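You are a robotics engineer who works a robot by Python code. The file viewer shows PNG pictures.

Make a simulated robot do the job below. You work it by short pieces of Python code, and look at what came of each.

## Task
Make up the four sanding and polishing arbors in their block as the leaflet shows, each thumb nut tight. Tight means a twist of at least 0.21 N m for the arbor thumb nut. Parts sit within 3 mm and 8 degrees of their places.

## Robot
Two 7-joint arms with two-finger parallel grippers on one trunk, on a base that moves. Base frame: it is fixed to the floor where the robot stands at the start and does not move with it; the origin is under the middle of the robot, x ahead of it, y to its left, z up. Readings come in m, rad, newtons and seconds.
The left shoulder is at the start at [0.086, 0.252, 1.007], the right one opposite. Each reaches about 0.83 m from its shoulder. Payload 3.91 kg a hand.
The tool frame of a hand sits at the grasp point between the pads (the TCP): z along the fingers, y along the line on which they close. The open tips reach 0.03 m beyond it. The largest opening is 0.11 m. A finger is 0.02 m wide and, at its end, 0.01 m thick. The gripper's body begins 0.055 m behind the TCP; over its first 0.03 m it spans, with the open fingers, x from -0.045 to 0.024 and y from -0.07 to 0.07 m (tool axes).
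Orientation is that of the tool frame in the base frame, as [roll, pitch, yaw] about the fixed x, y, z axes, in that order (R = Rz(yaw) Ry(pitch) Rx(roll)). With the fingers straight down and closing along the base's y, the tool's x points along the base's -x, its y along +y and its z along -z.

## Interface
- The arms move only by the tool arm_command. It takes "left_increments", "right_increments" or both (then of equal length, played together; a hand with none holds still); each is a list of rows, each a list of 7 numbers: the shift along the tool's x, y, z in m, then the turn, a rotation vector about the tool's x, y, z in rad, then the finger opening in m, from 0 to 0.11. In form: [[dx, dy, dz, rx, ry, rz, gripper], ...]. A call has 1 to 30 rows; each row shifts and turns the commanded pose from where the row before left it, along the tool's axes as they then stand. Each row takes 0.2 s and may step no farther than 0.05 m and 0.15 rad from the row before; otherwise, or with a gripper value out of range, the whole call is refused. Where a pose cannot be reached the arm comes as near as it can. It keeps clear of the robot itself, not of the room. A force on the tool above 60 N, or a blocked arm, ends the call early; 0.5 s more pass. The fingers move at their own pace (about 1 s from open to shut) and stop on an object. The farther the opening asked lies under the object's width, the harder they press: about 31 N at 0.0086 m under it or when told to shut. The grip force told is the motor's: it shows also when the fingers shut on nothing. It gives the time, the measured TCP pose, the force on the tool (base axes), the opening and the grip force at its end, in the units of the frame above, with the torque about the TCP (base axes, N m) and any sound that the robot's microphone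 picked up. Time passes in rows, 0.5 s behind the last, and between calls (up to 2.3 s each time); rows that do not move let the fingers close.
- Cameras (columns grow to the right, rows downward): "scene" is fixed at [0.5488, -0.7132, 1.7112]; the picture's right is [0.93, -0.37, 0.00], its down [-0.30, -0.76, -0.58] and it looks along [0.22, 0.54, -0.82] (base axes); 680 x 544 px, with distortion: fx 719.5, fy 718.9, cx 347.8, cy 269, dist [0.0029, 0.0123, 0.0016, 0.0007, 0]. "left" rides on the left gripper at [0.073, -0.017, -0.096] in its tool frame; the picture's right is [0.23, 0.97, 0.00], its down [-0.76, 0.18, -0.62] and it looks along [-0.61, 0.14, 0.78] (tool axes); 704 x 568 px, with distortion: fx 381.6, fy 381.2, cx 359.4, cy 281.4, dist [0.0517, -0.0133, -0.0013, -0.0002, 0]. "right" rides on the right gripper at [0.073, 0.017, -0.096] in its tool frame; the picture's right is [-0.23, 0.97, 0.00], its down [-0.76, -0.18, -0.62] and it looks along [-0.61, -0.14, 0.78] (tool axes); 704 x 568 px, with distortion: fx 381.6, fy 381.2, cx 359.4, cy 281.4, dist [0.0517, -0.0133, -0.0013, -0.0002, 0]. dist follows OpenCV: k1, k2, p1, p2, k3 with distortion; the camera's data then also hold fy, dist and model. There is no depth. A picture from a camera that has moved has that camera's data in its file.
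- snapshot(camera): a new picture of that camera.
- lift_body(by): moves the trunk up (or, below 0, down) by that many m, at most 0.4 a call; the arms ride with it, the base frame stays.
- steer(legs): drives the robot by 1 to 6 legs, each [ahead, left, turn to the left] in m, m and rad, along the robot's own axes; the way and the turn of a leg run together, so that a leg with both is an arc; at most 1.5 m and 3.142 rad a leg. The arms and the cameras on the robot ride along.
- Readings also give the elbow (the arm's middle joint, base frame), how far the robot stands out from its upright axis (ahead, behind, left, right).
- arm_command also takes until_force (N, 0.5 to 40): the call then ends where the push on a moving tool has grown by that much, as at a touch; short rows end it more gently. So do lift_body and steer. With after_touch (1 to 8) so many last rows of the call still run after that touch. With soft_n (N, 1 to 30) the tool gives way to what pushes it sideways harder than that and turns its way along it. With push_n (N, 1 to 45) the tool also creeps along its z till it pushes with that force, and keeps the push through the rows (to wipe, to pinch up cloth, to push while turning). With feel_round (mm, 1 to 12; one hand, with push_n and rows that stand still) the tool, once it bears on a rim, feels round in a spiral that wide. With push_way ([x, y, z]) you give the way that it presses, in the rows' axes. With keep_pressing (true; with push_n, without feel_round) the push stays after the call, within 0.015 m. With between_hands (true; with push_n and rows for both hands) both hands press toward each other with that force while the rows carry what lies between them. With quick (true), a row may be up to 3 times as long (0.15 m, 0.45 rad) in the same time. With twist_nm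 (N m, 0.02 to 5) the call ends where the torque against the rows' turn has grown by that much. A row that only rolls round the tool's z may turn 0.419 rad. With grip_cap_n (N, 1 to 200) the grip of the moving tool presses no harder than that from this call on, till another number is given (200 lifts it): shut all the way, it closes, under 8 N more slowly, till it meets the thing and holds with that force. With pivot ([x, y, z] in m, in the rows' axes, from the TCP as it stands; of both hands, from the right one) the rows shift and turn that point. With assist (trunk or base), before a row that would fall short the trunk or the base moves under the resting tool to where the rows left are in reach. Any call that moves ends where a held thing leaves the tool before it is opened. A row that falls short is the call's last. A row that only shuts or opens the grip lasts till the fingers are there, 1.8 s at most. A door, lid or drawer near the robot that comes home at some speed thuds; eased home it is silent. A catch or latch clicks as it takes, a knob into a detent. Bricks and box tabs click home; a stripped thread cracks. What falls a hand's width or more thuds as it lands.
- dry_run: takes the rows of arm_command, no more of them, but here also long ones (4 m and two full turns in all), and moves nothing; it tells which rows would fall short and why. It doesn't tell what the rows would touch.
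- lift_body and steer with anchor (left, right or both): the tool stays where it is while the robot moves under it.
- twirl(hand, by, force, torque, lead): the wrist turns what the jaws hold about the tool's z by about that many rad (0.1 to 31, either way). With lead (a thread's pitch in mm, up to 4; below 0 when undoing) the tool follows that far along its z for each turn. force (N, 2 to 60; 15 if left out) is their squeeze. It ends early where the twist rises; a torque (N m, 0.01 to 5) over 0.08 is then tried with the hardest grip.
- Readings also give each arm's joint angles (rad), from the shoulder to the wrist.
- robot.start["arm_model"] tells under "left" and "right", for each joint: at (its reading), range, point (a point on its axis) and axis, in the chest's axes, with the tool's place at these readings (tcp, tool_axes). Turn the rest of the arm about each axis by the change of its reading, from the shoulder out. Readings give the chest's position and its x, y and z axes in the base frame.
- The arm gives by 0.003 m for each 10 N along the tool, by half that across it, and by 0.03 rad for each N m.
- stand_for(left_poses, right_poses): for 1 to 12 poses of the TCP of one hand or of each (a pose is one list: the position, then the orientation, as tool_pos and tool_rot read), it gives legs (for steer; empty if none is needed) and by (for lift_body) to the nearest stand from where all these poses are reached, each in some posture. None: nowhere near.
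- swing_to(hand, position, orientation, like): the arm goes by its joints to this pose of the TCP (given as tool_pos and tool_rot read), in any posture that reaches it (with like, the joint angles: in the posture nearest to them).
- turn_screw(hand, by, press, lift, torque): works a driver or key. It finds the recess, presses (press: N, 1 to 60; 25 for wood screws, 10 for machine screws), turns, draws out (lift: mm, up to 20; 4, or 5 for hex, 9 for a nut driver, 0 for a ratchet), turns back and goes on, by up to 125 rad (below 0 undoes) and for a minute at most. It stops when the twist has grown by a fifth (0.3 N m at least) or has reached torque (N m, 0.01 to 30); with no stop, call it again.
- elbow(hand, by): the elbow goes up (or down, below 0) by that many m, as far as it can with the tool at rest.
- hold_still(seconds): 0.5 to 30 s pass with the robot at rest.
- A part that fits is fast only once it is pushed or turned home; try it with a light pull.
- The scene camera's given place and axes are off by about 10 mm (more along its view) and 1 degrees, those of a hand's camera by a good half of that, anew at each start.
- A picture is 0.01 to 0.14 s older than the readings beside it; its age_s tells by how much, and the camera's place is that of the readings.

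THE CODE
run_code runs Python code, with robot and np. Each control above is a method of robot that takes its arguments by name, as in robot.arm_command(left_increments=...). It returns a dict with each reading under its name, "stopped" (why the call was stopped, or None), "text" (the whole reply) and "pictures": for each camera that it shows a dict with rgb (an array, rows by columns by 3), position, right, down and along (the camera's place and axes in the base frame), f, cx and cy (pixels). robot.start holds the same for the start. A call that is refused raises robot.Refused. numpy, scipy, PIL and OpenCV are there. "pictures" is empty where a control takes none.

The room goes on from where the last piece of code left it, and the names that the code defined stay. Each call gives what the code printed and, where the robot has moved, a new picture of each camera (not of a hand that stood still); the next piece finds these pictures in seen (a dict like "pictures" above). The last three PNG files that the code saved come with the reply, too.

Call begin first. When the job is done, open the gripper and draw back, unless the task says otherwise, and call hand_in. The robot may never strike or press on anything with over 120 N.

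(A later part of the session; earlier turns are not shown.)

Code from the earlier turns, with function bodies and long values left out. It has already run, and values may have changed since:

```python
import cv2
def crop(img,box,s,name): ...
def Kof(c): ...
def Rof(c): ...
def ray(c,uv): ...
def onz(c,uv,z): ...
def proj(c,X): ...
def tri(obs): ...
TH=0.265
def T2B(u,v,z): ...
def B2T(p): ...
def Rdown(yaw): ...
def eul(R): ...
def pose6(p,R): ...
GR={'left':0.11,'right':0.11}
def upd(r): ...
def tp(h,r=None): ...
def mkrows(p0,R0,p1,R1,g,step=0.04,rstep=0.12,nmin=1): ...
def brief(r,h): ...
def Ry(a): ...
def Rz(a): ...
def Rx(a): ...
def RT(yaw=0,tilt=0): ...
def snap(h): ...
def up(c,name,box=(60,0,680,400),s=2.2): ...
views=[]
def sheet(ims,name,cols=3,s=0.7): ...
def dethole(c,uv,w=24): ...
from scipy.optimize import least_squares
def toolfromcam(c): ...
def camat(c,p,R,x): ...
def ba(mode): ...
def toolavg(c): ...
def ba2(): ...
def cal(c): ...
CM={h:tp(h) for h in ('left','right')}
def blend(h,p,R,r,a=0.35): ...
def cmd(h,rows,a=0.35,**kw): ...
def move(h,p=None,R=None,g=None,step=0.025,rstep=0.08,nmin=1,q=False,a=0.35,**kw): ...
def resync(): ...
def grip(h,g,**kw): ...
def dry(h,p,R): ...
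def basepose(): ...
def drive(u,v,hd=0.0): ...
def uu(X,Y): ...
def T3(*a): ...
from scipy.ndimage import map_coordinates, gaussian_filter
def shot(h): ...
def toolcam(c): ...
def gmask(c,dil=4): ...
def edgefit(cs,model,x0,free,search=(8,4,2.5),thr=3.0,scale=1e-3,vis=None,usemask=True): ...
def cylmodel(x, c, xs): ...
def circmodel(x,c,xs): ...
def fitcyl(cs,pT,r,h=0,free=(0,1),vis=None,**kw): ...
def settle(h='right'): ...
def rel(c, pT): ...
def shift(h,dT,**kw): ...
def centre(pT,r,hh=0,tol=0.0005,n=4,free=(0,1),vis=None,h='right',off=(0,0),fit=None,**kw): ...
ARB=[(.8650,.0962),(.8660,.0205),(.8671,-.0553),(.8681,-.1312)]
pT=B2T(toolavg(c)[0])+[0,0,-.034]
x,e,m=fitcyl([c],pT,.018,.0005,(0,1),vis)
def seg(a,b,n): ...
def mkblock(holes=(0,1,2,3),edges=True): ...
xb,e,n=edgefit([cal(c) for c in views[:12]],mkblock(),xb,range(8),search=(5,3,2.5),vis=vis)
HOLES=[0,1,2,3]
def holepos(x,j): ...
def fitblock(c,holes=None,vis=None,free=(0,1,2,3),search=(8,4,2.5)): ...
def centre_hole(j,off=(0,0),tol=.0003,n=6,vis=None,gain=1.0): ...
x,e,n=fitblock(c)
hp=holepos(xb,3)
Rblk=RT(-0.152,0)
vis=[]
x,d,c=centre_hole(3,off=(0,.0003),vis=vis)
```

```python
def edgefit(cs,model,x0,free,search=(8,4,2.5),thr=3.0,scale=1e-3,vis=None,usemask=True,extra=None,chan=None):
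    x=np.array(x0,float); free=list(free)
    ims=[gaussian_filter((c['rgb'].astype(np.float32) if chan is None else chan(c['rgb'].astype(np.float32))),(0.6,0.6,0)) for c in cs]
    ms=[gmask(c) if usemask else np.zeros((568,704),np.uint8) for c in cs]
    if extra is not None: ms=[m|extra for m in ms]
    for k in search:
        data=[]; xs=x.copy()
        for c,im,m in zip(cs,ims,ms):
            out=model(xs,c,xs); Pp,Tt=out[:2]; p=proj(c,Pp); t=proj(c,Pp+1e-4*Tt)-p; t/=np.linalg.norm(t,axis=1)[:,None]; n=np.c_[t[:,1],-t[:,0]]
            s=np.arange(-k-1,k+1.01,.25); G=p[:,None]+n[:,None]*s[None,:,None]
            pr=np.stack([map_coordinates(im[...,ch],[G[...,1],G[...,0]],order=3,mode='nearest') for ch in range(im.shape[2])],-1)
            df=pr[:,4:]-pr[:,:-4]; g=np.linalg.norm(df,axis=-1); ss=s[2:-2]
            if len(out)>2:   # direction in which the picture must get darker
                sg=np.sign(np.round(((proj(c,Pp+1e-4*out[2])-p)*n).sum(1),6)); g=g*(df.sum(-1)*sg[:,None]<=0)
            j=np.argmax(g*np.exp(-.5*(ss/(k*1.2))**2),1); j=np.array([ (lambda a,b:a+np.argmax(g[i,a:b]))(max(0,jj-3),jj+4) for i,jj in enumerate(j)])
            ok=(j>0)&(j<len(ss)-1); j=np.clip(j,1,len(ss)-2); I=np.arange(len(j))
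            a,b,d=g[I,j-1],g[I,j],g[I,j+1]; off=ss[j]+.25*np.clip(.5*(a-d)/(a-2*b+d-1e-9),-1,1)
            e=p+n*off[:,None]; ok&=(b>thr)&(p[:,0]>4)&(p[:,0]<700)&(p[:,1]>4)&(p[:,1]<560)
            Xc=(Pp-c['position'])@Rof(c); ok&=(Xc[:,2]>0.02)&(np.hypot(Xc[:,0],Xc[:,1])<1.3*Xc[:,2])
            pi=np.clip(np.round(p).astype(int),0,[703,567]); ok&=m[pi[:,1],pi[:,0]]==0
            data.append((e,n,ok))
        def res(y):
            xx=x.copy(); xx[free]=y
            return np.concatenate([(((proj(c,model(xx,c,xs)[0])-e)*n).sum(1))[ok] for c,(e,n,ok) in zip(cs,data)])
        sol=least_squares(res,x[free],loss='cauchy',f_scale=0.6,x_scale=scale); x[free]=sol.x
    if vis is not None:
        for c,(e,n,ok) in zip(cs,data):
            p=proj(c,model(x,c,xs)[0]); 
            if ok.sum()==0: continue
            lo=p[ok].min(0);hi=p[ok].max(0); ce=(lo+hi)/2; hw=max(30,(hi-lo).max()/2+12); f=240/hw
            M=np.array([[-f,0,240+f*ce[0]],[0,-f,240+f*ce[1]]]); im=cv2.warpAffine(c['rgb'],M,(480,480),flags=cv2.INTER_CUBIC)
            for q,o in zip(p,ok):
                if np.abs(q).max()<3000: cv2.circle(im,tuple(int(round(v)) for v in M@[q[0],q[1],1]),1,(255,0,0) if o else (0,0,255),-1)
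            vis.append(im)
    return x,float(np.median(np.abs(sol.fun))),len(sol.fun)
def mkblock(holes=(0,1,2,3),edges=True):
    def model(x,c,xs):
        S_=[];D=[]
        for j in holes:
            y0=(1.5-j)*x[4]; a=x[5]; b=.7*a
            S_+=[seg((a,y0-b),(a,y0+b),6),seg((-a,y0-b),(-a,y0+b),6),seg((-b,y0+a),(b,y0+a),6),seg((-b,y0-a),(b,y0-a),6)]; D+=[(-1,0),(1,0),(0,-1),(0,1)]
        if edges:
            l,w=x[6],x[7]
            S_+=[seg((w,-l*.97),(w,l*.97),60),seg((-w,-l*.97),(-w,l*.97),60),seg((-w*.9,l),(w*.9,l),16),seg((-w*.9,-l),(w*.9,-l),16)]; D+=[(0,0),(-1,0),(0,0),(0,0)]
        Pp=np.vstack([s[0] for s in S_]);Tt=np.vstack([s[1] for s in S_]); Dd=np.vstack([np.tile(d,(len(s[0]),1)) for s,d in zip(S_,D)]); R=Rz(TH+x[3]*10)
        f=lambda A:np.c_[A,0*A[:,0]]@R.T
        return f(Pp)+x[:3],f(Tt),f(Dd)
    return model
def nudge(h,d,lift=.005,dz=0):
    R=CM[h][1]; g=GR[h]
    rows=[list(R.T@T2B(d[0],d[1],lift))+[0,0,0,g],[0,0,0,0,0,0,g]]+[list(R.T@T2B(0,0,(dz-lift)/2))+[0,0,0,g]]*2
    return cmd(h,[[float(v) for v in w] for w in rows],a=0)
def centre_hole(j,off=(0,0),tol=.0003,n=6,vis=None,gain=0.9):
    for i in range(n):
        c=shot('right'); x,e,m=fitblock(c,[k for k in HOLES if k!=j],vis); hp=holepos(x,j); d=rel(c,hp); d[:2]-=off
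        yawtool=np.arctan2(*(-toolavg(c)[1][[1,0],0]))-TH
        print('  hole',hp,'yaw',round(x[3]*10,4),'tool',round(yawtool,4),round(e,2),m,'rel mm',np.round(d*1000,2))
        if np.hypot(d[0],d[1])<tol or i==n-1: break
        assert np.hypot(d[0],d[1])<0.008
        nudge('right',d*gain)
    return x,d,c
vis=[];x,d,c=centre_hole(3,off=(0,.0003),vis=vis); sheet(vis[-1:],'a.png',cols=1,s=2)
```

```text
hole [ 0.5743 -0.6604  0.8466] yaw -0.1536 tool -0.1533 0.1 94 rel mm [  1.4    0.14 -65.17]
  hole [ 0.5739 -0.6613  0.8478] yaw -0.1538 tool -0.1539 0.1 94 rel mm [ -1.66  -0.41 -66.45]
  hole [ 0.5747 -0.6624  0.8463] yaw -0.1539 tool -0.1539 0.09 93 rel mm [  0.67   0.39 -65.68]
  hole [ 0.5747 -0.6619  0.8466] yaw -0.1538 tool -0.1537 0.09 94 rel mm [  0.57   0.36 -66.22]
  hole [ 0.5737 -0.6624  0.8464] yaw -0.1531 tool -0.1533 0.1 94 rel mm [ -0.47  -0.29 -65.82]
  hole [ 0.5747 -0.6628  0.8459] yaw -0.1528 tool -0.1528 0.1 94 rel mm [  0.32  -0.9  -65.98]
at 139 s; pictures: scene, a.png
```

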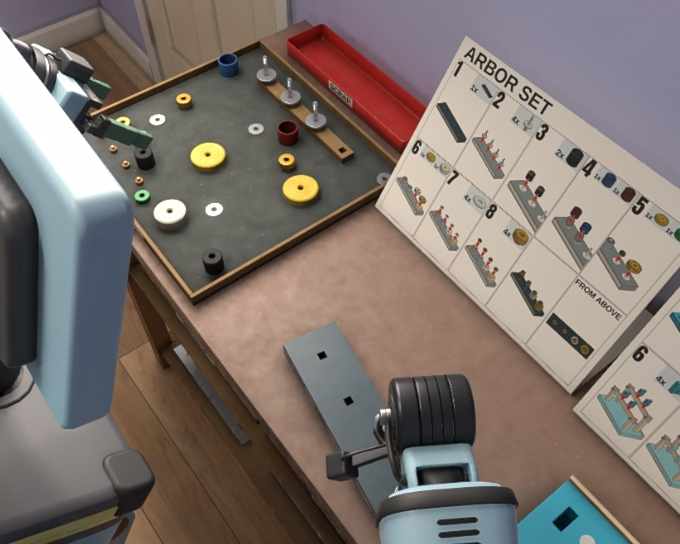

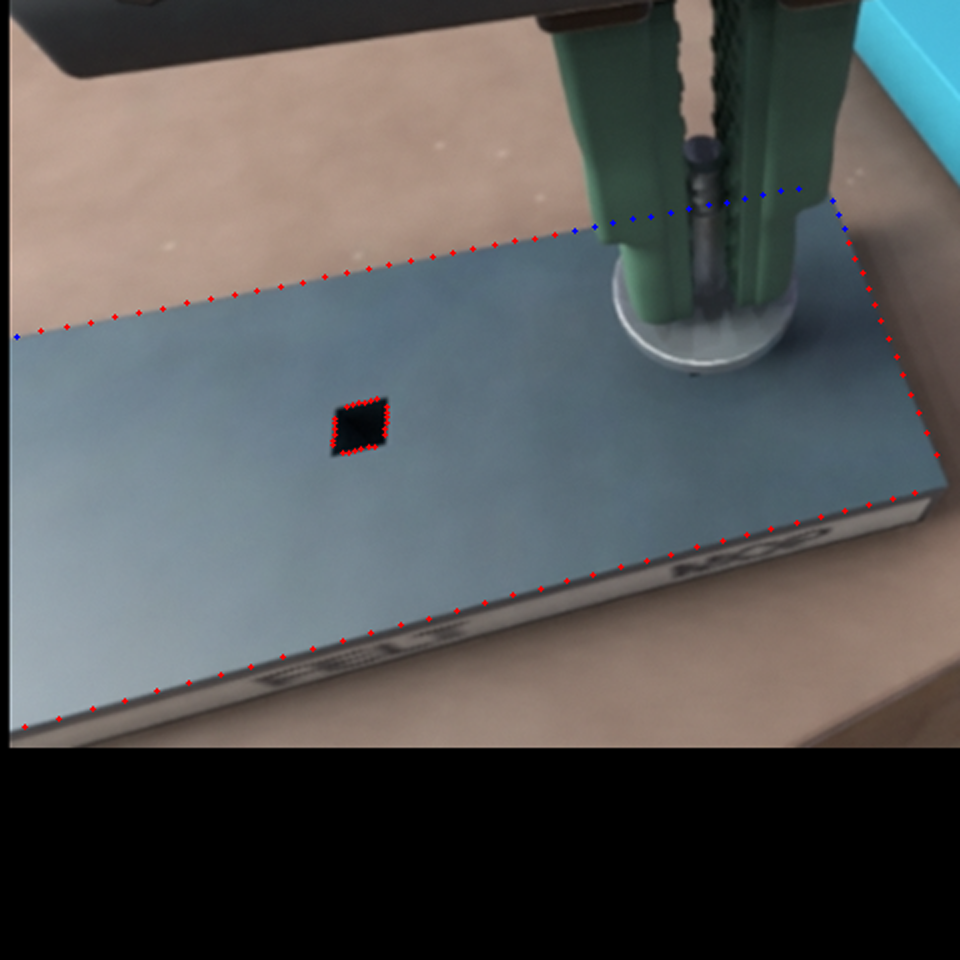

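```python
x,d,c=centre_hole(3,off=(0,.0003),tol=.0004,n=4,gain=.6)
r=shift('right',(0,0,.882-CM['right'][0][2]),step=.002,until_force=5,a=0)
c=shot('right'); x,e,m=fitblock(c,[0,1,2]); print(rel(c,holepos(x,3))*1000)
```

```text
hole [ 0.5747 -0.6628  0.846 ] yaw -0.1527 tool -0.1528 0.1 94 rel mm [  0.32  -0.91 -65.97]
  hole [ 0.5744 -0.6611  0.8481] yaw -0.1533 tool -0.1533 0.1 93 rel mm [  0.24   0.71 -64.87]
  hole [ 0.5743 -0.6614  0.8473] yaw -0.1535 tool -0.1532 0.09 94 rel mm [ -0.15   0.17 -65.64]
[right] t=145.1 T=[ 0.5751 -0.6618  0.8851] rot=[ 3.142 -0.002 -3.031] F=[-2.0, 0.0, 0.6] M=[0.03, 0.09, 0.01] w=0.0071 f=23.4 stop=stopped in row 16 (right hand): the force on the tool changed by as much as was asked; the commanded pose now lies on the row's line, as far along as the tool got
[ -0.9315   0.6191 -37.7354]
at 145 s; pictures: scene, right
```

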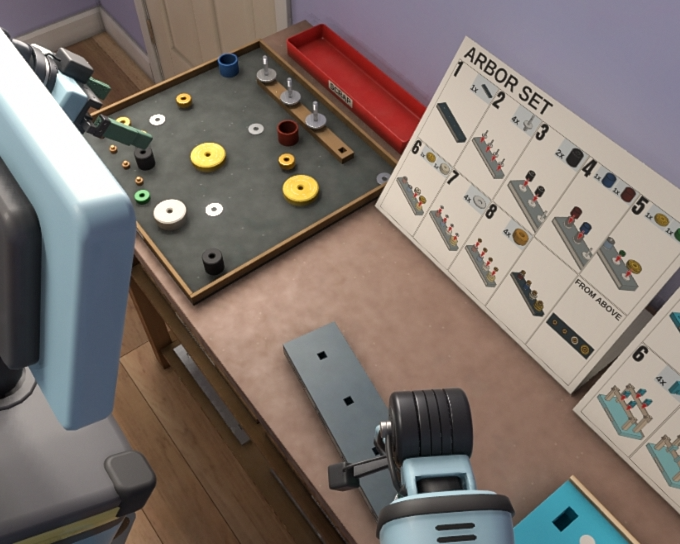

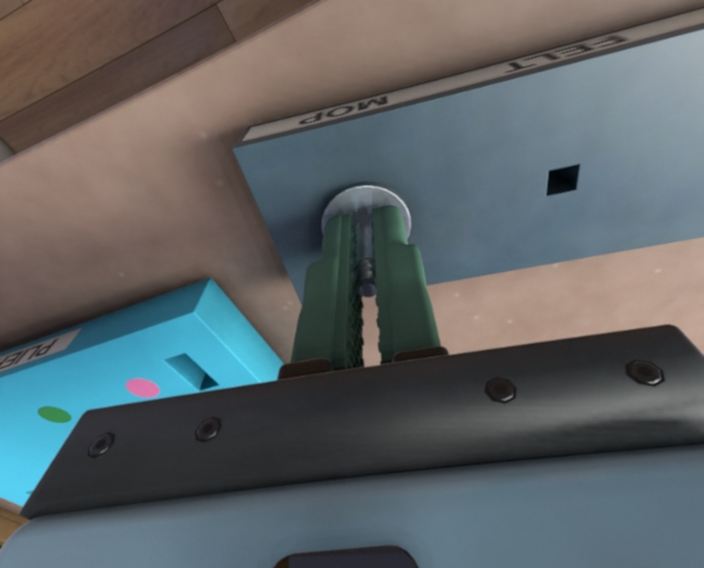

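```python
def sound(r):
    s=[l for l in r['text'].split('\n') if not l.startswith(('left','right_','time_s','trunk','robot x','stands','chest','right joints'))]
    if s: print('  >>',s)
r=cmd('right',[[0,0,0,0,0,0,GR['right']]]*6,push_n=12); brief(r,'right'); sound(r)
r=grip('right',0.04); sound(r)
r=shift('right',(0,0,.055),step=.008)
c=shot('right'); vis=[]; x,e,m=fitblock(c,[0,1,2]); hp=holepos(x,3); print(hp,fitcyl([c],hp+[0,0,.004],.018,.0005,(0,1),vis),fitcyl([c],hp+[0,0,.004],.018,.0005,(0,1,2),vis)); sheet(vis,'a.png',cols=2,s=.75)
```

```text
[right] t=146.5 T=[ 0.575  -0.6618  0.885 ] rot=[ 3.142  0.    -3.031] F=[-2.8, -0.9, 11.0] M=[0.01, 0.06, -0.04] w=0.0071 f=23.5 stop=None
[right] t=148.2 T=[ 0.5751 -0.6618  0.8852] rot=[ 3.14  -0.004 -3.029] F=[0.2, 0.1, -0.4] M=[0.0, 0.01, -0.02] w=0.0399 f=0.1 stop=None
[right] t=149.8 T=[ 0.5759 -0.6625  0.933 ] rot=[ 3.14  -0.005 -3.029] F=[0.5, -0.4, 0.4] M=[0.04, -0.01, 0.02] w=0.0399 f=0.1 stop=None
[ 0.5742 -0.6619  0.8477] (array([ 0.5745, -0.662 ,  0.8517,  0.018 ,  0.0005]), 0.13, 69) (array([ 0.5746, -0.662 ,  0.8515,  0.018 ,  0.0005]), 0.11, 69)
at 150 s; pictures: scene, right, a.png
```

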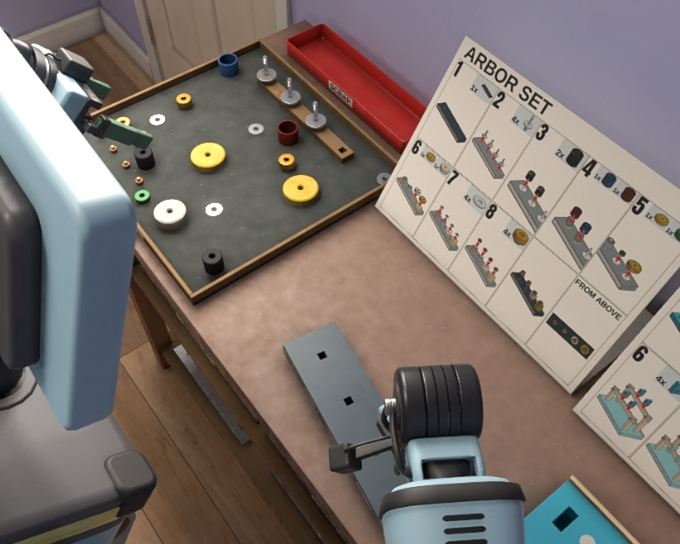

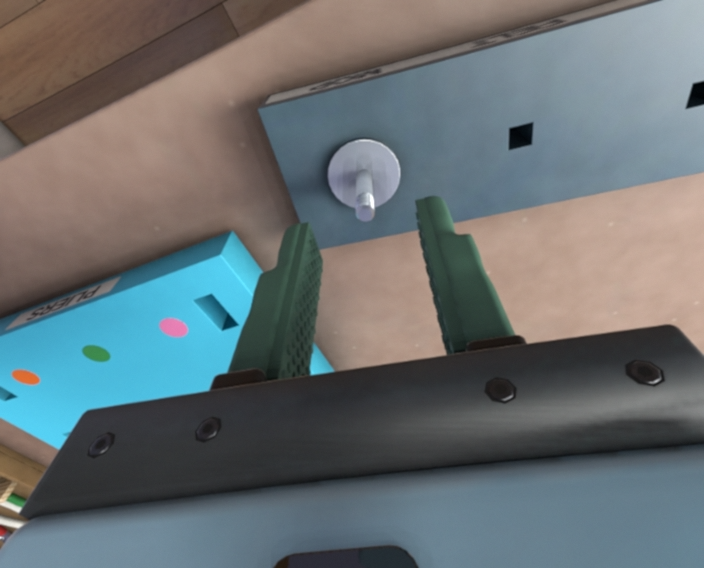

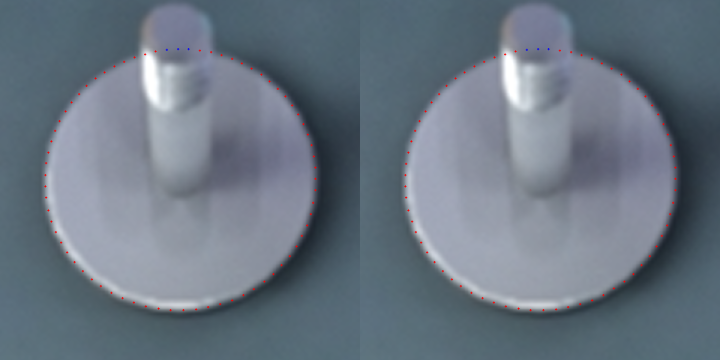

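```python
print(B2T(CM['right'][0]),B2T(toolavg(c)[0]))
r=settle(); brief(r,'right'); print(r['text'])
r=move('right',T2B(.60,-.62,.99),RT(0,0),step=.015)
```

```text
[ 0.5759 -0.6625  0.933 ] [ 0.5757 -0.6624  0.9332]
[right] t=150.3 T=[ 0.5758 -0.6624  0.9328] rot=[ 3.14  -0.004 -3.029] F=[0.1, -0.1, -0.8] M=[0.01, 0.03, 0.0] w=0.0399 f=0.1 stop=None
time_s: 150.3
left_tool_pos: [0.5287, 0.0634, 1.0669]
left_tool_rot: [-3.134, 0.702, -2.862]
left_wrist_force: [-0.4, -0.3, -0.5]
left_mean force: [-0.05, -0.05, -0.14]
left_torque: [0.0, 0.02, 0.0]
left_grip_width: 0.1101
left_finger_force: 0.0
left_joint angles: [2.707, 1.253, -1.257, 2.356, -1.517, 1.707, -2.037]
left_elbow: [0.2479, 0.2544, 1.0744]
right_tool_pos: [0.7292, -0.4885, 0.9328]
right_tool_rot: [3.14, -0.004, -3.029]
right_wrist_force: [0.1, -0.1, -0.8]
right_mean force: [-0.35, 0.17, -0.03]
right_torque: [0.01, 0.03, 0.0]
right_grip_width: 0.0399
right_finger_force: 0.1
right_joint angles: [2.498, 1.023, -1.555, 1.997, -1.306, 1.754, -1.984]
right_elbow: [0.613, -0.7674, 1.0619]
right joints allow a turn about the tool's z of: [5.061, -1.047]
trunk travel left (down, up): [-0.26, 0.255]
robot x, y, heading: [0.2092, -0.3374, 0.27]
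stands out: [0.516, 0.32, 0.628, 0.587]
chest position: [0.2751, -0.3199, 1.0129]
chest axes: [[0.7828, 0.216, -0.5836], [-0.266, 0.964, 0.0], [0.5626, 0.1552, 0.8121]]
[right] t=151.9 T=[ 0.599  -0.6213  0.9911] rot=[-3.14   0.001 -2.882] F=[0.1, 0.2, -0.5] M=[0.02, 0.0, 0.0] w=0.0399 f=0.1 stop=None
at 152 s; pictures: scene, right
```

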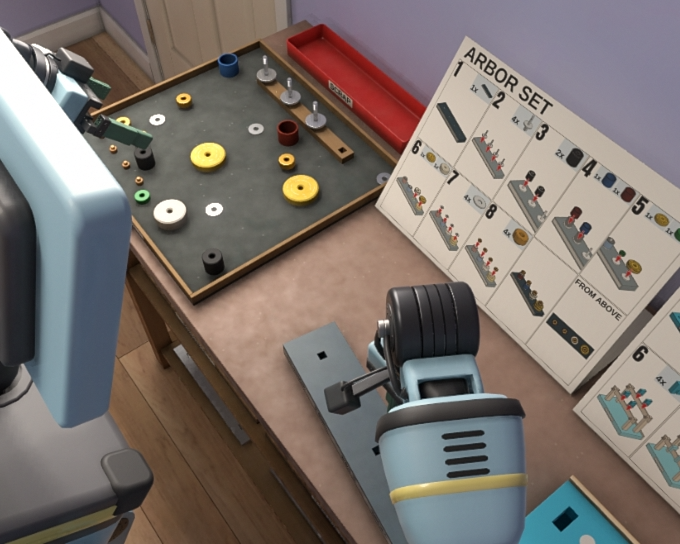

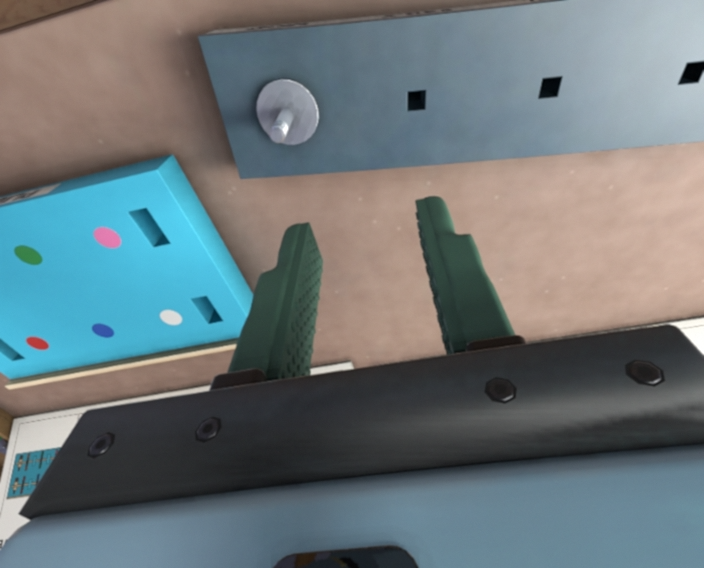

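```python
def goto(pT,R,step=.02,rstep=.06,**kw):
    p0,R0=CM['right']; rows=mkrows(p0,R0,T2B(*pT),R,GR['right'],0.05,0.15)[:30]
    t=robot.dry_run(right_increments=rows)['text']
    assert t.startswith('every'),t
    r=move('right',T2B(*pT),R,step=step,rstep=rstep,**kw); assert not r['stopped'],r['stopped']; return r
def centre(pT,r,hh=0,tol=0.0005,n=4,free=(0,1),vis=None,h='right',off=(0,0),fit=None,gain=.8,**kw):
    pT=np.array(pT[:3],float)
    for i in range(n):
        c=shot(h); x,e,m=(fit or fitcyl)([c],pT,r,hh,free,vis,**kw); d=rel(c,x); d[:2]-=off
        print('  seen',x[:4],e,m,'rel mm',np.round(d*1000,2))
        pT=x[:3].copy()
        if np.hypot(d[0],d[1])<tol or i==n-1: break
        assert np.hypot(d[0],d[1])<0.010 and e<.6
        nudge(h,d*gain,lift=.003)
    return x,d,c
def down(z,step=.004,f=4,**kw): return shift('right',(0,0,z-CM['right'][0][2]),step=step,until_force=f,**kw)
def pick_arbor(k):
    a=ARB[k]
    goto((a[0]-.04,a[1],.98),RT(.01,0),g=.04); goto((*a,.94),RT(.01,0),step=.012)
    vis=[];x,d,c=centre((*a,.8505),.018,.0005,vis=vis,tol=.001)
    r=down(.885); assert not r['stopped']
    x,d,c=centre(x,.018,.0005,vis=vis,n=4)
    r=grip('right',0.0,grip_cap_n=25); assert .005<r['right_grip_width']<.009
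    r=shift('right',(0,0,.03),step=.003,until_force=8); assert not r['stopped']
    r=shift('right',(0,0,.07),step=.012)
    bu,bv=basepose()[0]
    goto((bu+.48,bv-.2,.99),RT(.01,0))
    c=shot('right'); pT=B2T(toolavg(c)[0])+[0,0,d[2]]; x,e,m=fitcyl([c],pT,.018,.0005,(0,1),vis); print('held',e,m,rel(c,x)*1000); sheet(vis[-3:],'a.png',cols=3,s=.7)
    return rel(c,x)
r=drive(.20,.18)
hold=pick_arbor(2)
```

```text
base (array([0.2021, 0.203 ]), 0.261) None
[right] t=159.6 T=[ 0.827  -0.0567  0.9809] rot=[ 3.139 -0.003 -2.863] F=[-0.6, 0.1, 0.0] M=[0.0, -0.02, -0.01] w=0.0399 f=0.1 stop=None
[right] t=161.1 T=[ 0.8671 -0.0548  0.9381] rot=[ 3.139 -0.001 -2.865] F=[-0.3, -0.5, -0.3] M=[0.01, -0.02, 0.03] w=0.0399 f=0.1 stop=None
  seen [ 0.8673 -0.0546  0.8505  0.018 ] 0.07 71 rel mm [  0.04   0.16 -86.88]
[right] t=164.2 T=[ 0.8661 -0.0535  0.885 ] rot=[ 3.139 -0.001 -2.865] F=[-0.6, -0.2, 0.6] M=[0.01, 0.03, 0.02] w=0.0399 f=0.0 stop=None
  seen [ 0.8657 -0.0549  0.8505  0.018 ] 0.39 69 rel mm [ -0.1   -0.74 -34.1 ]
  seen [ 0.8658 -0.0542  0.8505  0.018 ] 0.32 72 rel mm [ -0.61  -0.09 -33.23]
  seen [ 0.8658 -0.055   0.8505  0.018 ] 0.23 69 rel mm [  0.27   0.55 -33.63]
  seen [ 0.8656 -0.0546  0.8505  0.018 ] 0.4 72 rel mm [ -0.82  -0.04 -33.69]
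[right] t=168.8 T=[ 0.8666 -0.0546  0.8844] rot=[ 3.139 -0.001 -2.865] F=[-0.4, 0.6, -0.5] M=[0.03, 0.02, 0.01] w=0.007 f=23.4 stop=None
[right] t=171.4 T=[ 0.8678 -0.0538  0.9145] rot=[ 3.139 -0.001 -2.865] F=[-0.5, 0.3, -0.7] M=[-0.02, -0.02, -0.02] w=0.007 f=22.9 stop=None
[right] t=173.1 T=[ 0.866  -0.0538  0.9833] rot=[ 3.139 -0.001 -2.863] F=[-0.7, -0.7, -0.4] M=[0.0, 0.02, 0.02] w=0.007 f=23.0 stop=None
[right] t=175.6 T=[0.6833 0.0035 0.9911] rot=[ 3.141  0.003 -2.865] F=[-0.1, 0.3, -1.1] M=[-0.03, 0.0, -0.02] w=0.007 f=23.3 stop=None
held 0.18 29 [  0.1717   0.3781 -33.6914]
at 176 s; pictures: scene, right, left, a.png
```

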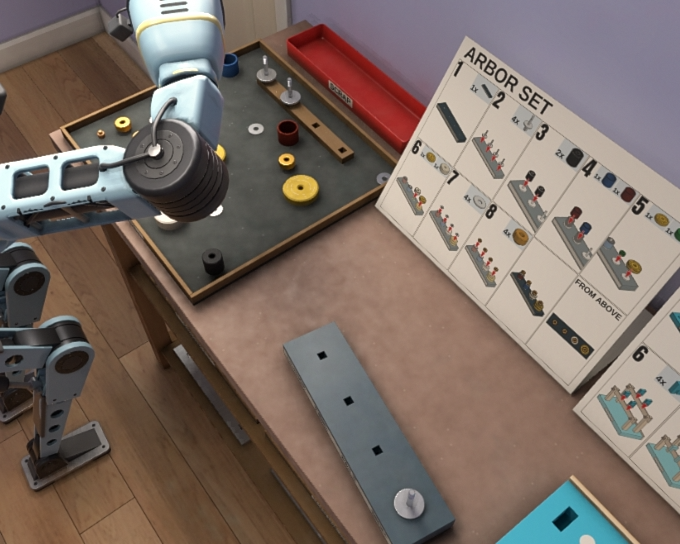

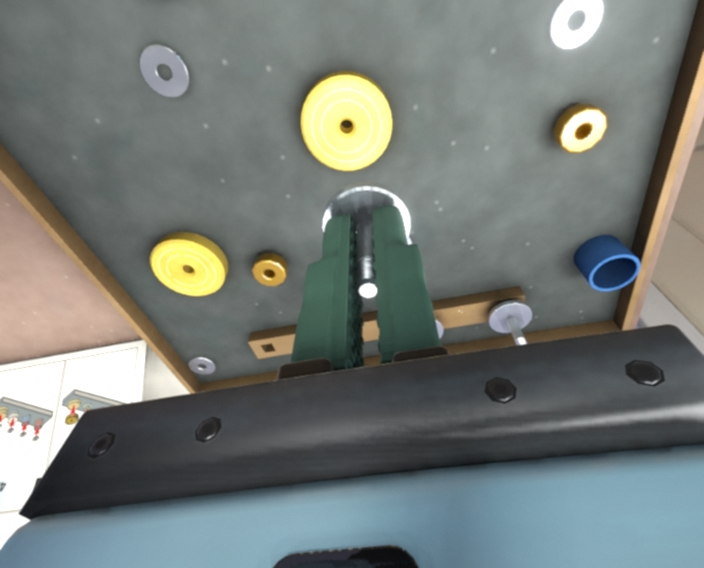

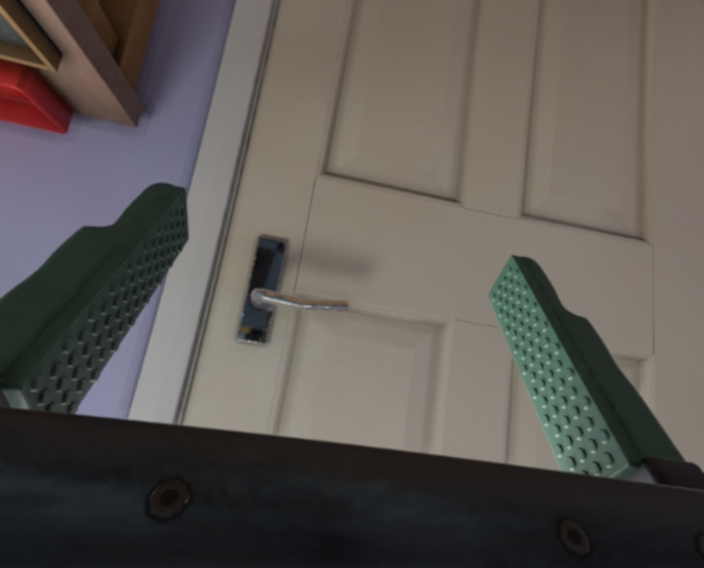

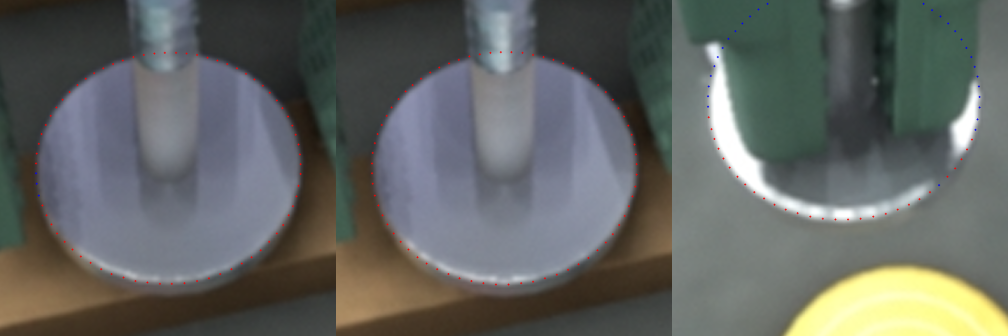

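```python
xb[:3]=T2B(.5915,-.5497,.8472); xb[3]=-.0153; HOLES=[0,1,2]
def place_arbor(j,zrel):
    hp=holepos(xb,j); Rblk=RT(-0.153,0)
    goto((hp[0],hp[1],.975),Rblk,step=.015,rstep=.04)
    r=down(.912,step=.006); assert not r['stopped']
    c=shot('right'); vis=[]; x,e,m=fitcyl([c],B2T(toolavg(c)[0])+[0,0,zrel],.018,.0005,(0,1),vis); o=rel(c,x); print('held',e,m,o*1000)
    assert np.hypot(*o[:2])<.002
    x,d,c=centre_hole(j,off=o[:2],tol=.0004,n=7,gain=.6,vis=vis); sheet([vis[0],vis[-1]],'a.png',cols=2,s=1)
    r=down(.881,step=.002,f=5,a=0)
    c=shot('right'); x,e,m=fitblock(c,[k for k in HOLES if k!=j]); d=rel(c,holepos(x,j)); print('hole rel',d*1000,'want z',(zrel-.004)*1000)
    return abs(d[2]-(zrel-.004))<.0015
def finish_arbor(j):
    r=cmd('right',[[0,0,0,0,0,0,GR['right']]]*5,push_n=10); brief(r,'right'); sound(r)
    r=shift('right',(0,0,.001),g=GR['right'],a=1)
    r=grip('right',0.04); sound(r)
    r=shift('right',(0,0,.06),step=.008); HOLES.remove(j)
    c=shot('right'); x,e,m=fitblock(c); hp=holepos(x,j); print(hp,fitcyl([c],hp+[0,0,.004],.018,.0005,(0,1,2)))
    bu,bv=basepose()[0]; goto((bu+.48,bv-.2,.99),RT(0,0))
r=drive(.11,-.35)
ok=place_arbor(2,-.0337); print(ok)
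if ok: finish_arbor(2)
```

```text
base (array([ 0.1109, -0.3335]), 0.27) None
[right] t=182.0 T=[ 0.5862 -0.5878  0.9756] rot=[ 3.139 -0.001 -3.028] F=[0.7, -0.2, -0.9] M=[-0.05, 0.03, 0.03] w=0.007 f=22.6 stop=None
[right] t=184.9 T=[ 0.5849 -0.5854  0.9144] rot=[ 3.139 -0.001 -3.027] F=[-0.4, -0.9, -0.2] M=[0.0, -0.02, 0.05] w=0.007 f=23.4 stop=None
held 0.1 31 [ -0.23     0.5192 -33.7   ]
  hole [ 0.5859 -0.586   0.8468] yaw -0.1519 tool -0.1496 0.1 125 rel mm [  0.79  -1.21 -67.4 ]
  hole [ 0.5862 -0.5865  0.8467] yaw -0.1519 tool -0.1494 0.09 125 rel mm [  0.32  -0.15 -66.43]
[right] t=189.8 T=[ 0.5872 -0.5876  0.8855] rot=[ 3.141 -0.001 -3.027] F=[1.0, -0.6, 0.0] M=[0.01, 0.02, 0.0] w=0.007 f=23.0 stop=stopped in row 16 (right hand): the force on the tool changed by as much as was asked; the commanded pose now lies on the row's line, as far along as the tool got
hole rel [ -0.5795   0.5546 -37.7175] want z -37.699999999999996
True
[right] t=190.9 T=[ 0.5872 -0.5876  0.8854] rot=[ 3.139  0.001 -3.028] F=[1.2, -1.4, 10.6] M=[-0.03, 0.05, 0.03] w=0.007 f=23.1 stop=None
[right] t=191.3 T=[ 0.5872 -0.5876  0.8854] rot=[ 3.139 -0.001 -3.027] F=[0.6, -0.5, 7.1] M=[-0.03, 0.01, 0.05] w=0.007 f=23.5 stop=None
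[right] t=192.5 T=[ 0.5872 -0.5876  0.8854] rot=[ 3.141 -0.001 -3.027] F=[0.2, 0.0, -0.2] M=[-0.02, 0.0, -0.01] w=0.0402 f=0.0 stop=None
[right] t=194.5 T=[ 0.585  -0.5853  0.9409] rot=[ 3.139 -0.001 -3.027] F=[-0.2, 0.5, 0.1] M=[0.03, 0.03, 0.01] w=0.0402 f=0.0 stop=None
[ 0.5852 -0.5864  0.8474] (array([ 0.5855, -0.5864,  0.8509,  0.018 ,  0.0005]), 0.12, 71)
[right] t=195.8 T=[ 0.5892 -0.5342  0.9883] rot=[-3.14   0.    -2.877] F=[0.0, -0.7, 1.1] M=[0.0, 0.0, 0.03] w=0.0402 f=0.0 stop=None
at 196 s; pictures: scene, right, left, a.png
```

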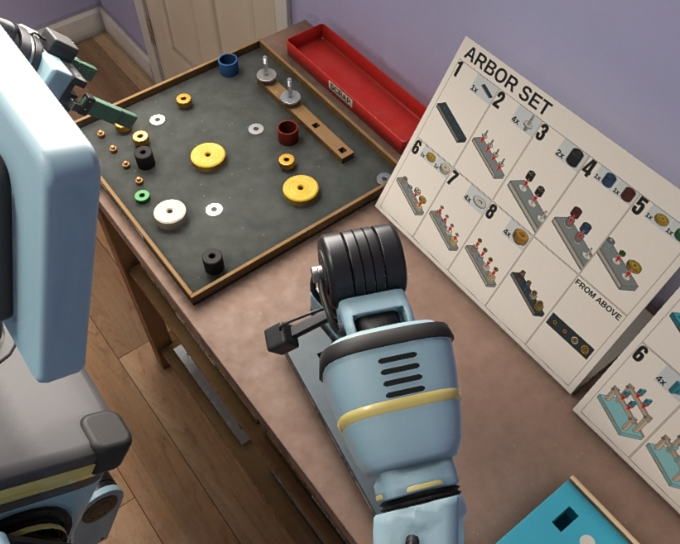

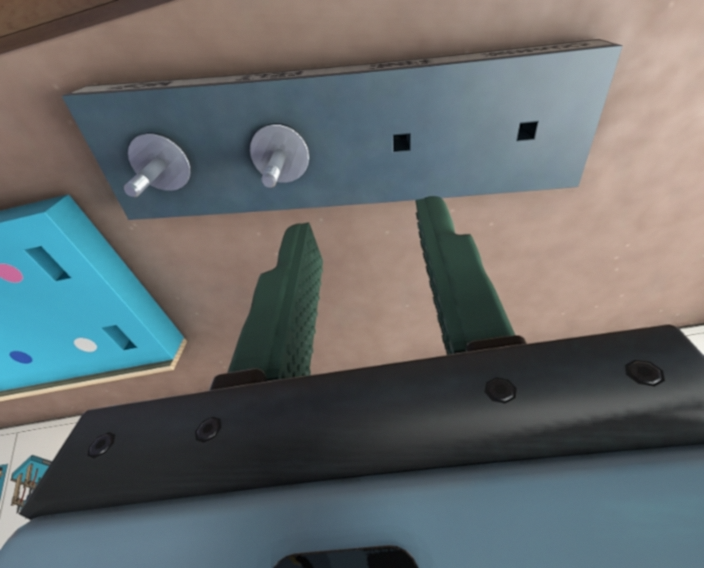

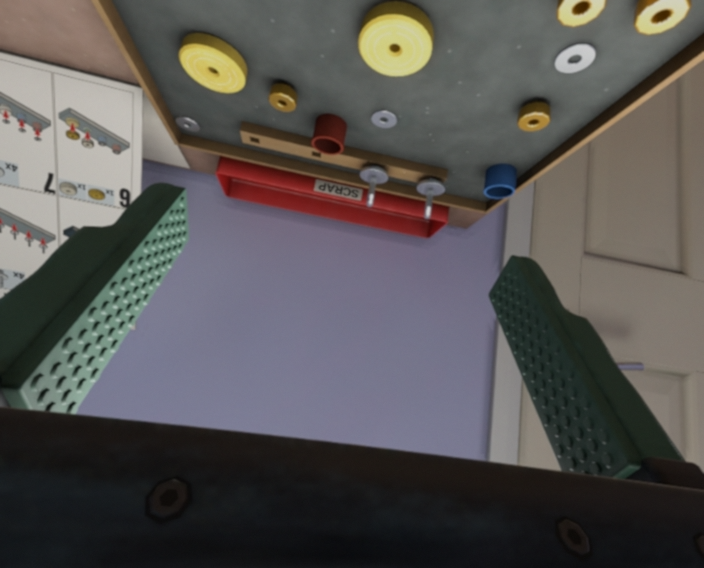

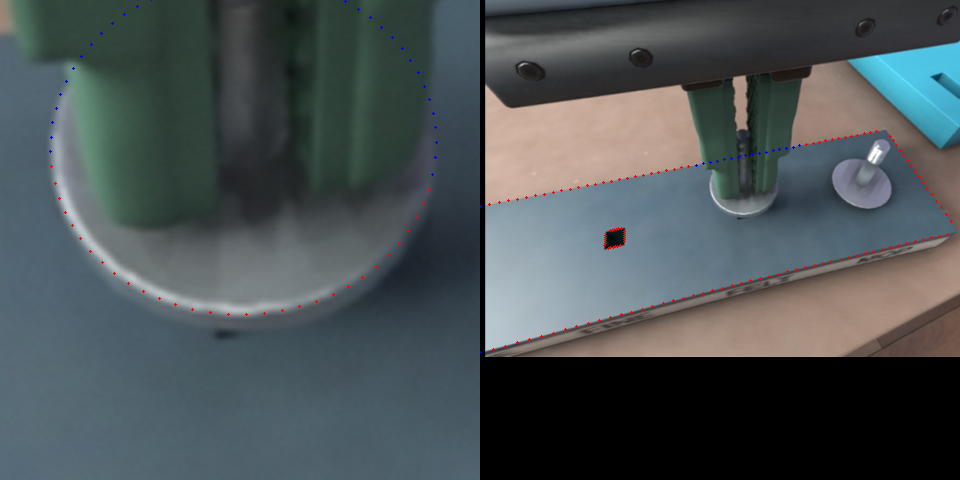

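```python
r=drive(.20,.24)
hold=pick_arbor(1)
r=drive(.11,-.31)
ok=place_arbor(1,hold[2]); print(ok)
if ok: finish_arbor(1)
```

```text
base (array([0.1951, 0.2369]), 0.286) None
[right] t=203.2 T=[0.8266 0.0193 0.9806] rot=[ 3.141 -0.006 -2.861] F=[0.4, 0.5, -0.1] M=[-0.02, 0.0, -0.03] w=0.0402 f=0.1 stop=None
[right] t=204.6 T=[0.8663 0.0205 0.9379] rot=[ 3.137  0.    -2.867] F=[-0.5, -0.5, -1.1] M=[-0.02, 0.02, -0.04] w=0.0402 f=0.1 stop=None
  seen [0.8647 0.021  0.8505 0.018 ] 0.23 71 rel mm [ -1.33   1.07 -87.48]
  seen [0.8657 0.0205 0.8505 0.018 ] 0.21 70 rel mm [ -0.36  -0.94 -88.49]
  seen [0.8649 0.0214 0.8505 0.018 ] 0.16 71 rel mm [  0.64   0.31 -88.85]
[right] t=210.0 T=[0.8637 0.0192 0.886 ] rot=[ 3.139  0.    -2.869] F=[-0.1, 0.3, 0.2] M=[-0.02, -0.01, 0.03] w=0.0402 f=0.1 stop=None
  seen [0.8642 0.0205 0.8505 0.018 ] 0.21 63 rel mm [ -0.1    1.27 -34.82]
  seen [0.8645 0.0217 0.8505 0.018 ] 0.23 70 rel mm [ -0.3   -0.41 -35.31]
  seen [0.8645 0.0211 0.8505 0.018 ] 0.32 70 rel mm [ -0.87  -0.21 -33.87]
  seen [0.8658 0.0204 0.8505 0.018 ] 0.16 70 rel mm [  0.81   0.15 -35.76]
[right] t=214.6 T=[0.8647 0.022  0.8852] rot=[ 3.139  0.    -2.869] F=[-0.3, 0.1, -0.6] M=[-0.01, 0.03, -0.03] w=0.007 f=26.5 stop=None
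[right] t=217.3 T=[0.8641 0.0208 0.9146] rot=[ 3.139  0.    -2.867] F=[0.7, 0.0, -1.0] M=[0.0, 0.0, 0.01] w=0.0069 f=25.8 stop=None
[right] t=218.9 T=[0.864  0.0217 0.9849] rot=[ 3.139  0.    -2.867] F=[0.5, -0.7, -0.5] M=[0.0, -0.01, 0.0] w=0.0069 f=25.8 stop=None
[right] t=221.4 T=[0.6752 0.0378 0.9896] rot=[ 3.139  0.001 -2.869] F=[-1.0, -0.8, -0.6] M=[0.04, -0.01, 0.02] w=0.0069 f=26.0 stop=None
held 0.11 28 [  1.3509   0.3927 -35.7613]
base (array([ 0.106 , -0.3139]), 0.25) None
[right] t=228.4 T=[ 0.5954 -0.5125  0.9728] rot=[ 3.14  -0.004 -3.027] F=[0.0, 0.1, -1.1] M=[0.0, -0.01, 0.01] w=0.0069 f=26.1 stop=None
[right] t=231.4 T=[ 0.5952 -0.5133  0.9116] rot=[ 3.139 -0.002 -3.025] F=[-0.4, 0.1, -0.1] M=[0.04, 0.01, 0.0] w=0.0069 f=25.5 stop=None
held 0.12 30 [  0.9914   0.3438 -35.7613]
  hole [ 0.5962 -0.5121  0.8477] yaw -0.1528 tool -0.1487 0.12 144 rel mm [  0.18   1.26 -63.64]
  hole [ 0.5976 -0.5113  0.8483] yaw -0.152 tool -0.1481 0.11 144 rel mm [ -0.76   1.13 -62.15]
  hole [ 0.5969 -0.5125  0.8464] yaw -0.1521 tool -0.1491 0.12 142 rel mm [  0.05  -1.23 -63.5 ]
  hole [ 0.5963 -0.5121  0.8463] yaw -0.1528 tool -0.1489 0.11 144 rel mm [  0.52   1.24 -63.52]
  hole [ 0.5961 -0.5123  0.847 ] yaw -0.1508 tool -0.1477 0.1 146 rel mm [ -0.33  -0.2  -64.76]
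[right] t=240.2 T=[ 0.5963 -0.5102  0.8857] rot=[ 3.141 -0.002 -3.025] F=[1.0, -0.2, 0.8] M=[-0.05, -0.02, -0.01] w=0.0069 f=26.5 stop=stopped in row 16 (right hand): the force on the tool changed by as much as was asked; the commanded pose now lies on the row's line, as far along as the tool got
hole rel [  0.1611  -0.2982 -38.2255] want z -39.761336459268826
False
at 240 s; pictures: scene, right, left, a.png
```

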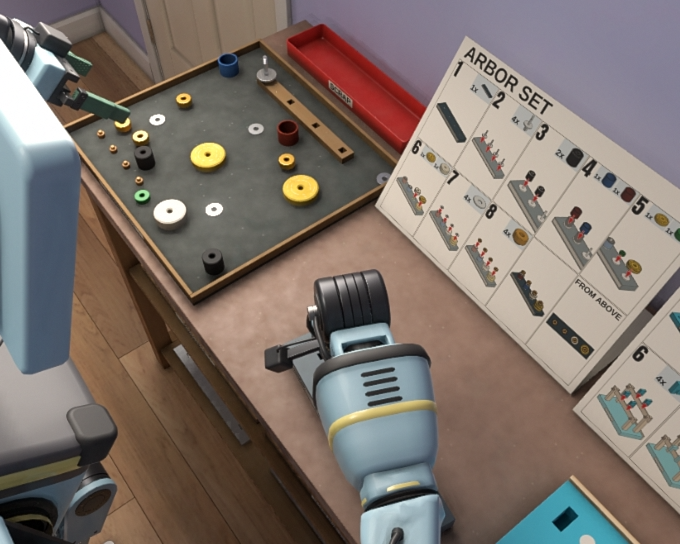

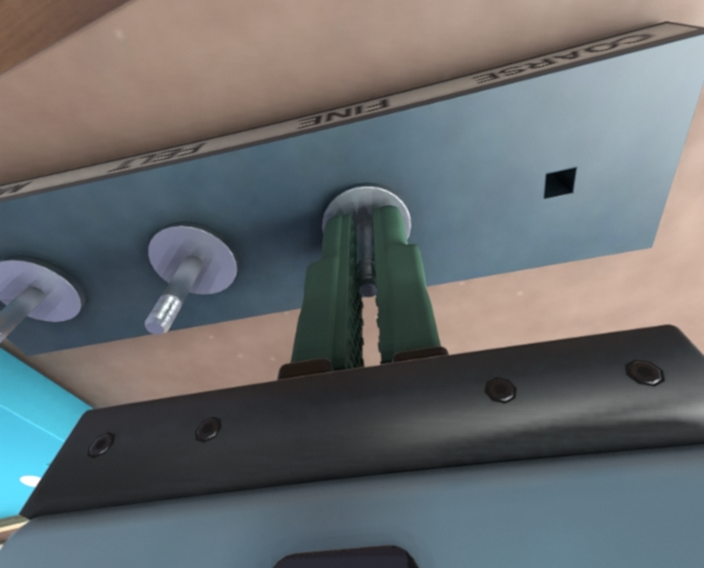

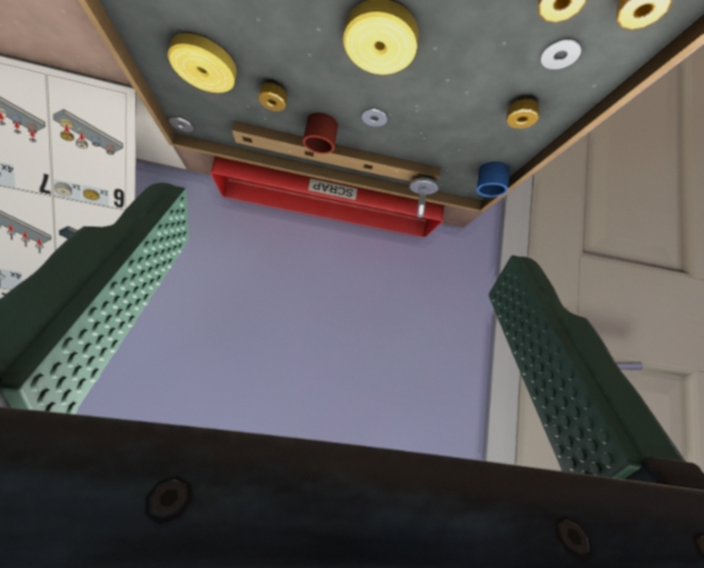

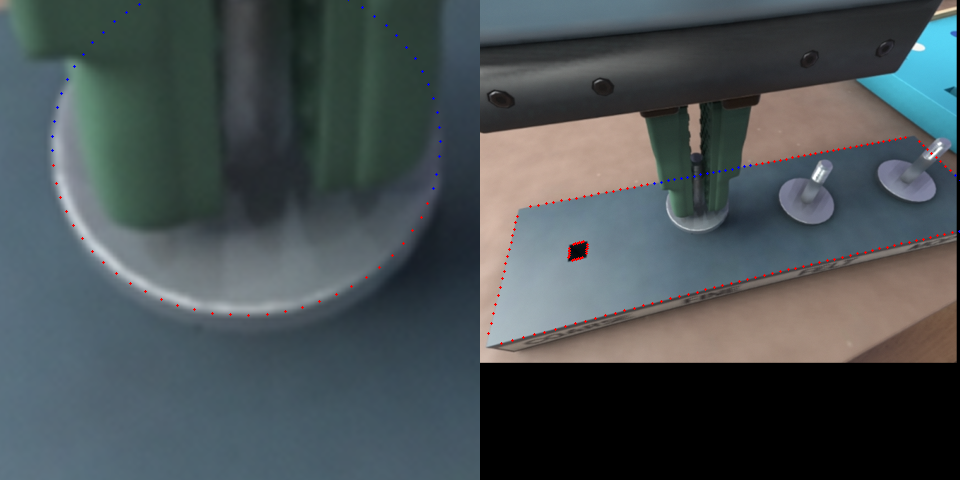

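```python
finish_arbor(1)
r=drive(.20,.30)
ARB[0]=(.8635,.0962)
hold=pick_arbor(0)
r=drive(.11,-.26)
ok=place_arbor(0,(hold[2]-.0342)/2); print(ok)
if ok: finish_arbor(0)
```

```text
[right] t=241.3 T=[ 0.5963 -0.5102  0.8857] rot=[ 3.14   0.    -3.026] F=[-0.8, -2.6, 8.6] M=[-0.05, 0.02, 0.01] w=0.0069 f=25.8 stop=None
[right] t=241.7 T=[ 0.5963 -0.5102  0.8857] rot=[ 3.14   0.001 -3.025] F=[-0.4, -2.7, 6.4] M=[-0.06, -0.05, 0.0] w=0.0069 f=26.0 stop=None
[right] t=242.9 T=[ 0.5964 -0.5103  0.8858] rot=[ 3.14  -0.001 -3.025] F=[0.5, -0.7, 0.5] M=[-0.01, -0.02, 0.01] w=0.04 f=0.0 stop=None
[right] t=245.0 T=[ 0.5976 -0.5106  0.9428] rot=[ 3.14  -0.001 -3.025] F=[-0.3, -0.4, 0.5] M=[-0.01, -0.02, 0.02] w=0.04 f=0.0 stop=None
[ 0.5974 -0.5123  0.848 ] (array([ 0.5976, -0.5118,  0.8512,  0.018 ,  0.0005]), 0.09, 71)
[right] t=246.0 T=[ 0.5845 -0.5132  0.9876] rot=[ 3.138  0.    -2.882] F=[-0.4, -0.5, -0.4] M=[0.01, -0.01, -0.02] w=0.04 f=0.0 stop=None
base (array([0.2005, 0.3057]), 0.265) None
[right] t=254.2 T=[0.8207 0.0973 0.9816] rot=[ 3.139 -0.004 -2.87 ] F=[0.2, 0.2, 0.2] M=[0.0, -0.03, 0.01] w=0.04 f=0.1 stop=None
[right] t=255.7 T=[0.8624 0.0955 0.941 ] rot=[-3.139  0.002 -2.867] F=[-0.1, 0.4, 0.8] M=[-0.01, -0.03, 0.0] w=0.04 f=0.0 stop=None
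  seen [0.8632 0.0971 0.8505 0.018 ] 0.08 71 rel mm [  0.66   2.24 -90.36]
  seen [0.8647 0.0964 0.8505 0.018 ] 0.24 71 rel mm [  0.16   0.85 -89.31]
[right] t=260.2 T=[0.8626 0.0968 0.8831] rot=[-3.139  0.004 -2.869] F=[-0.4, -0.2, 0.0] M=[-0.05, 0.0, 0.02] w=0.04 f=0.1 stop=None
  seen [0.8624 0.0969 0.8505 0.018 ] 0.31 70 rel mm [ -0.44  -0.08 -31.79]
[right] t=261.7 T=[0.8625 0.0967 0.883 ] rot=[-3.139  0.004 -2.869] F=[-0.3, -0.4, 0.2] M=[0.01, -0.01, 0.05] w=0.007 f=27.4 stop=None
[right] t=264.4 T=[0.8637 0.0965 0.9129] rot=[-3.139  0.004 -2.869] F=[-0.8, 1.2, -1.1] M=[0.01, -0.01, 0.01] w=0.007 f=26.4 stop=None
[right] t=266.1 T=[0.8646 0.0953 0.9839] rot=[-3.141  0.004 -2.867] F=[0.0, 0.3, -1.2] M=[0.01, 0.02, -0.03] w=0.007 f=27.7 stop=None
[right] t=268.6 T=[0.6788 0.1072 0.9902] rot=[ 3.141  0.001 -2.858] F=[0.0, -0.4, -0.6] M=[0.02, -0.01, 0.03] w=0.007 f=27.2 stop=None
held 0.11 28 [  0.125    0.4533 -31.7869]
base (array([ 0.1104, -0.2531]), 0.263) None
[right] t=275.4 T=[ 0.6086 -0.4394  0.9744] rot=[-3.141 -0.003 -3.028] F=[0.7, 0.4, -0.8] M=[0.0, -0.01, -0.03] w=0.007 f=27.3 stop=None
[right] t=278.2 T=[ 0.6086 -0.4397  0.9131] rot=[-3.141 -0.003 -3.028] F=[-0.8, 0.7, -0.2] M=[-0.01, -0.03, 0.02] w=0.007 f=27.4 stop=None
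held 0.12 28 [  0.262    0.3371 -32.9935]
  hole [ 0.6083 -0.4365  0.8476] yaw -0.1517 tool -0.1518 0.06 93 rel mm [ -0.44   2.45 -66.05]
  hole [ 0.6075 -0.4363  0.8467] yaw -0.1519 tool -0.1512 0.09 93 rel mm [  0.69   1.34 -65.33]
  hole [ 0.608  -0.4369  0.8471] yaw -0.1525 tool -0.152 0.06 91 rel mm [ -0.72   0.21 -64.34]
  hole [ 0.6083 -0.4362  0.847 ] yaw -0.1514 tool -0.1512 0.08 91 rel mm [  0.04   0.15 -64.04]
[right] t=285.6 T=[ 0.6085 -0.436   0.8829] rot=[ 3.14  -0.002 -3.028] F=[0.2, 0.1, 0.1] M=[0.01, -0.04, -0.02] w=0.007 f=26.5 stop=stopped in row 16 (right hand): the force on the tool changed by as much as was asked; the commanded pose now lies on the row's line, as far along as the tool got
hole rel [ -0.5658   0.7614 -35.604 ] want z -36.99345344673938
True
[right] t=286.8 T=[ 0.6085 -0.436   0.8828] rot=[ 3.139  0.003 -3.029] F=[-0.9, -0.5, 7.8] M=[-0.05, -0.08, 0.01] w=0.007 f=26.6 stop=None
[right] t=287.2 T=[ 0.6085 -0.436   0.8828] rot=[ 3.139  0.003 -3.029] F=[-0.1, 1.7, 7.0] M=[0.02, -0.08, 0.04] w=0.007 f=27.1 stop=None
[right] t=288.4 T=[ 0.6084 -0.436   0.8828] rot=[ 3.139  0.005 -3.029] F=[0.4, -0.8, -0.4] M=[-0.02, 0.01, 0.02] w=0.0398 f=0.0 stop=None
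[right] t=290.4 T=[ 0.6074 -0.4371  0.9405] rot=[ 3.139  0.005 -3.029] F=[0.6, 0.2, 0.7] M=[0.01, 0.02, 0.01] w=0.0398 f=0.0 stop=None
[ 0.6089 -0.4364  0.8486] (array([ 0.6093, -0.4367,  0.8515,  0.018 ,  0.0005]), 0.09, 71)
[right] t=291.5 T=[ 0.5872 -0.4546  0.9869] rot=[ 3.139 -0.005 -2.876] F=[0.9, -0.2, -1.3] M=[-0.01, 0.02, 0.01] w=0.0398 f=0.0 stop=None
at 292 s; pictures: scene, right, left, a.png
```

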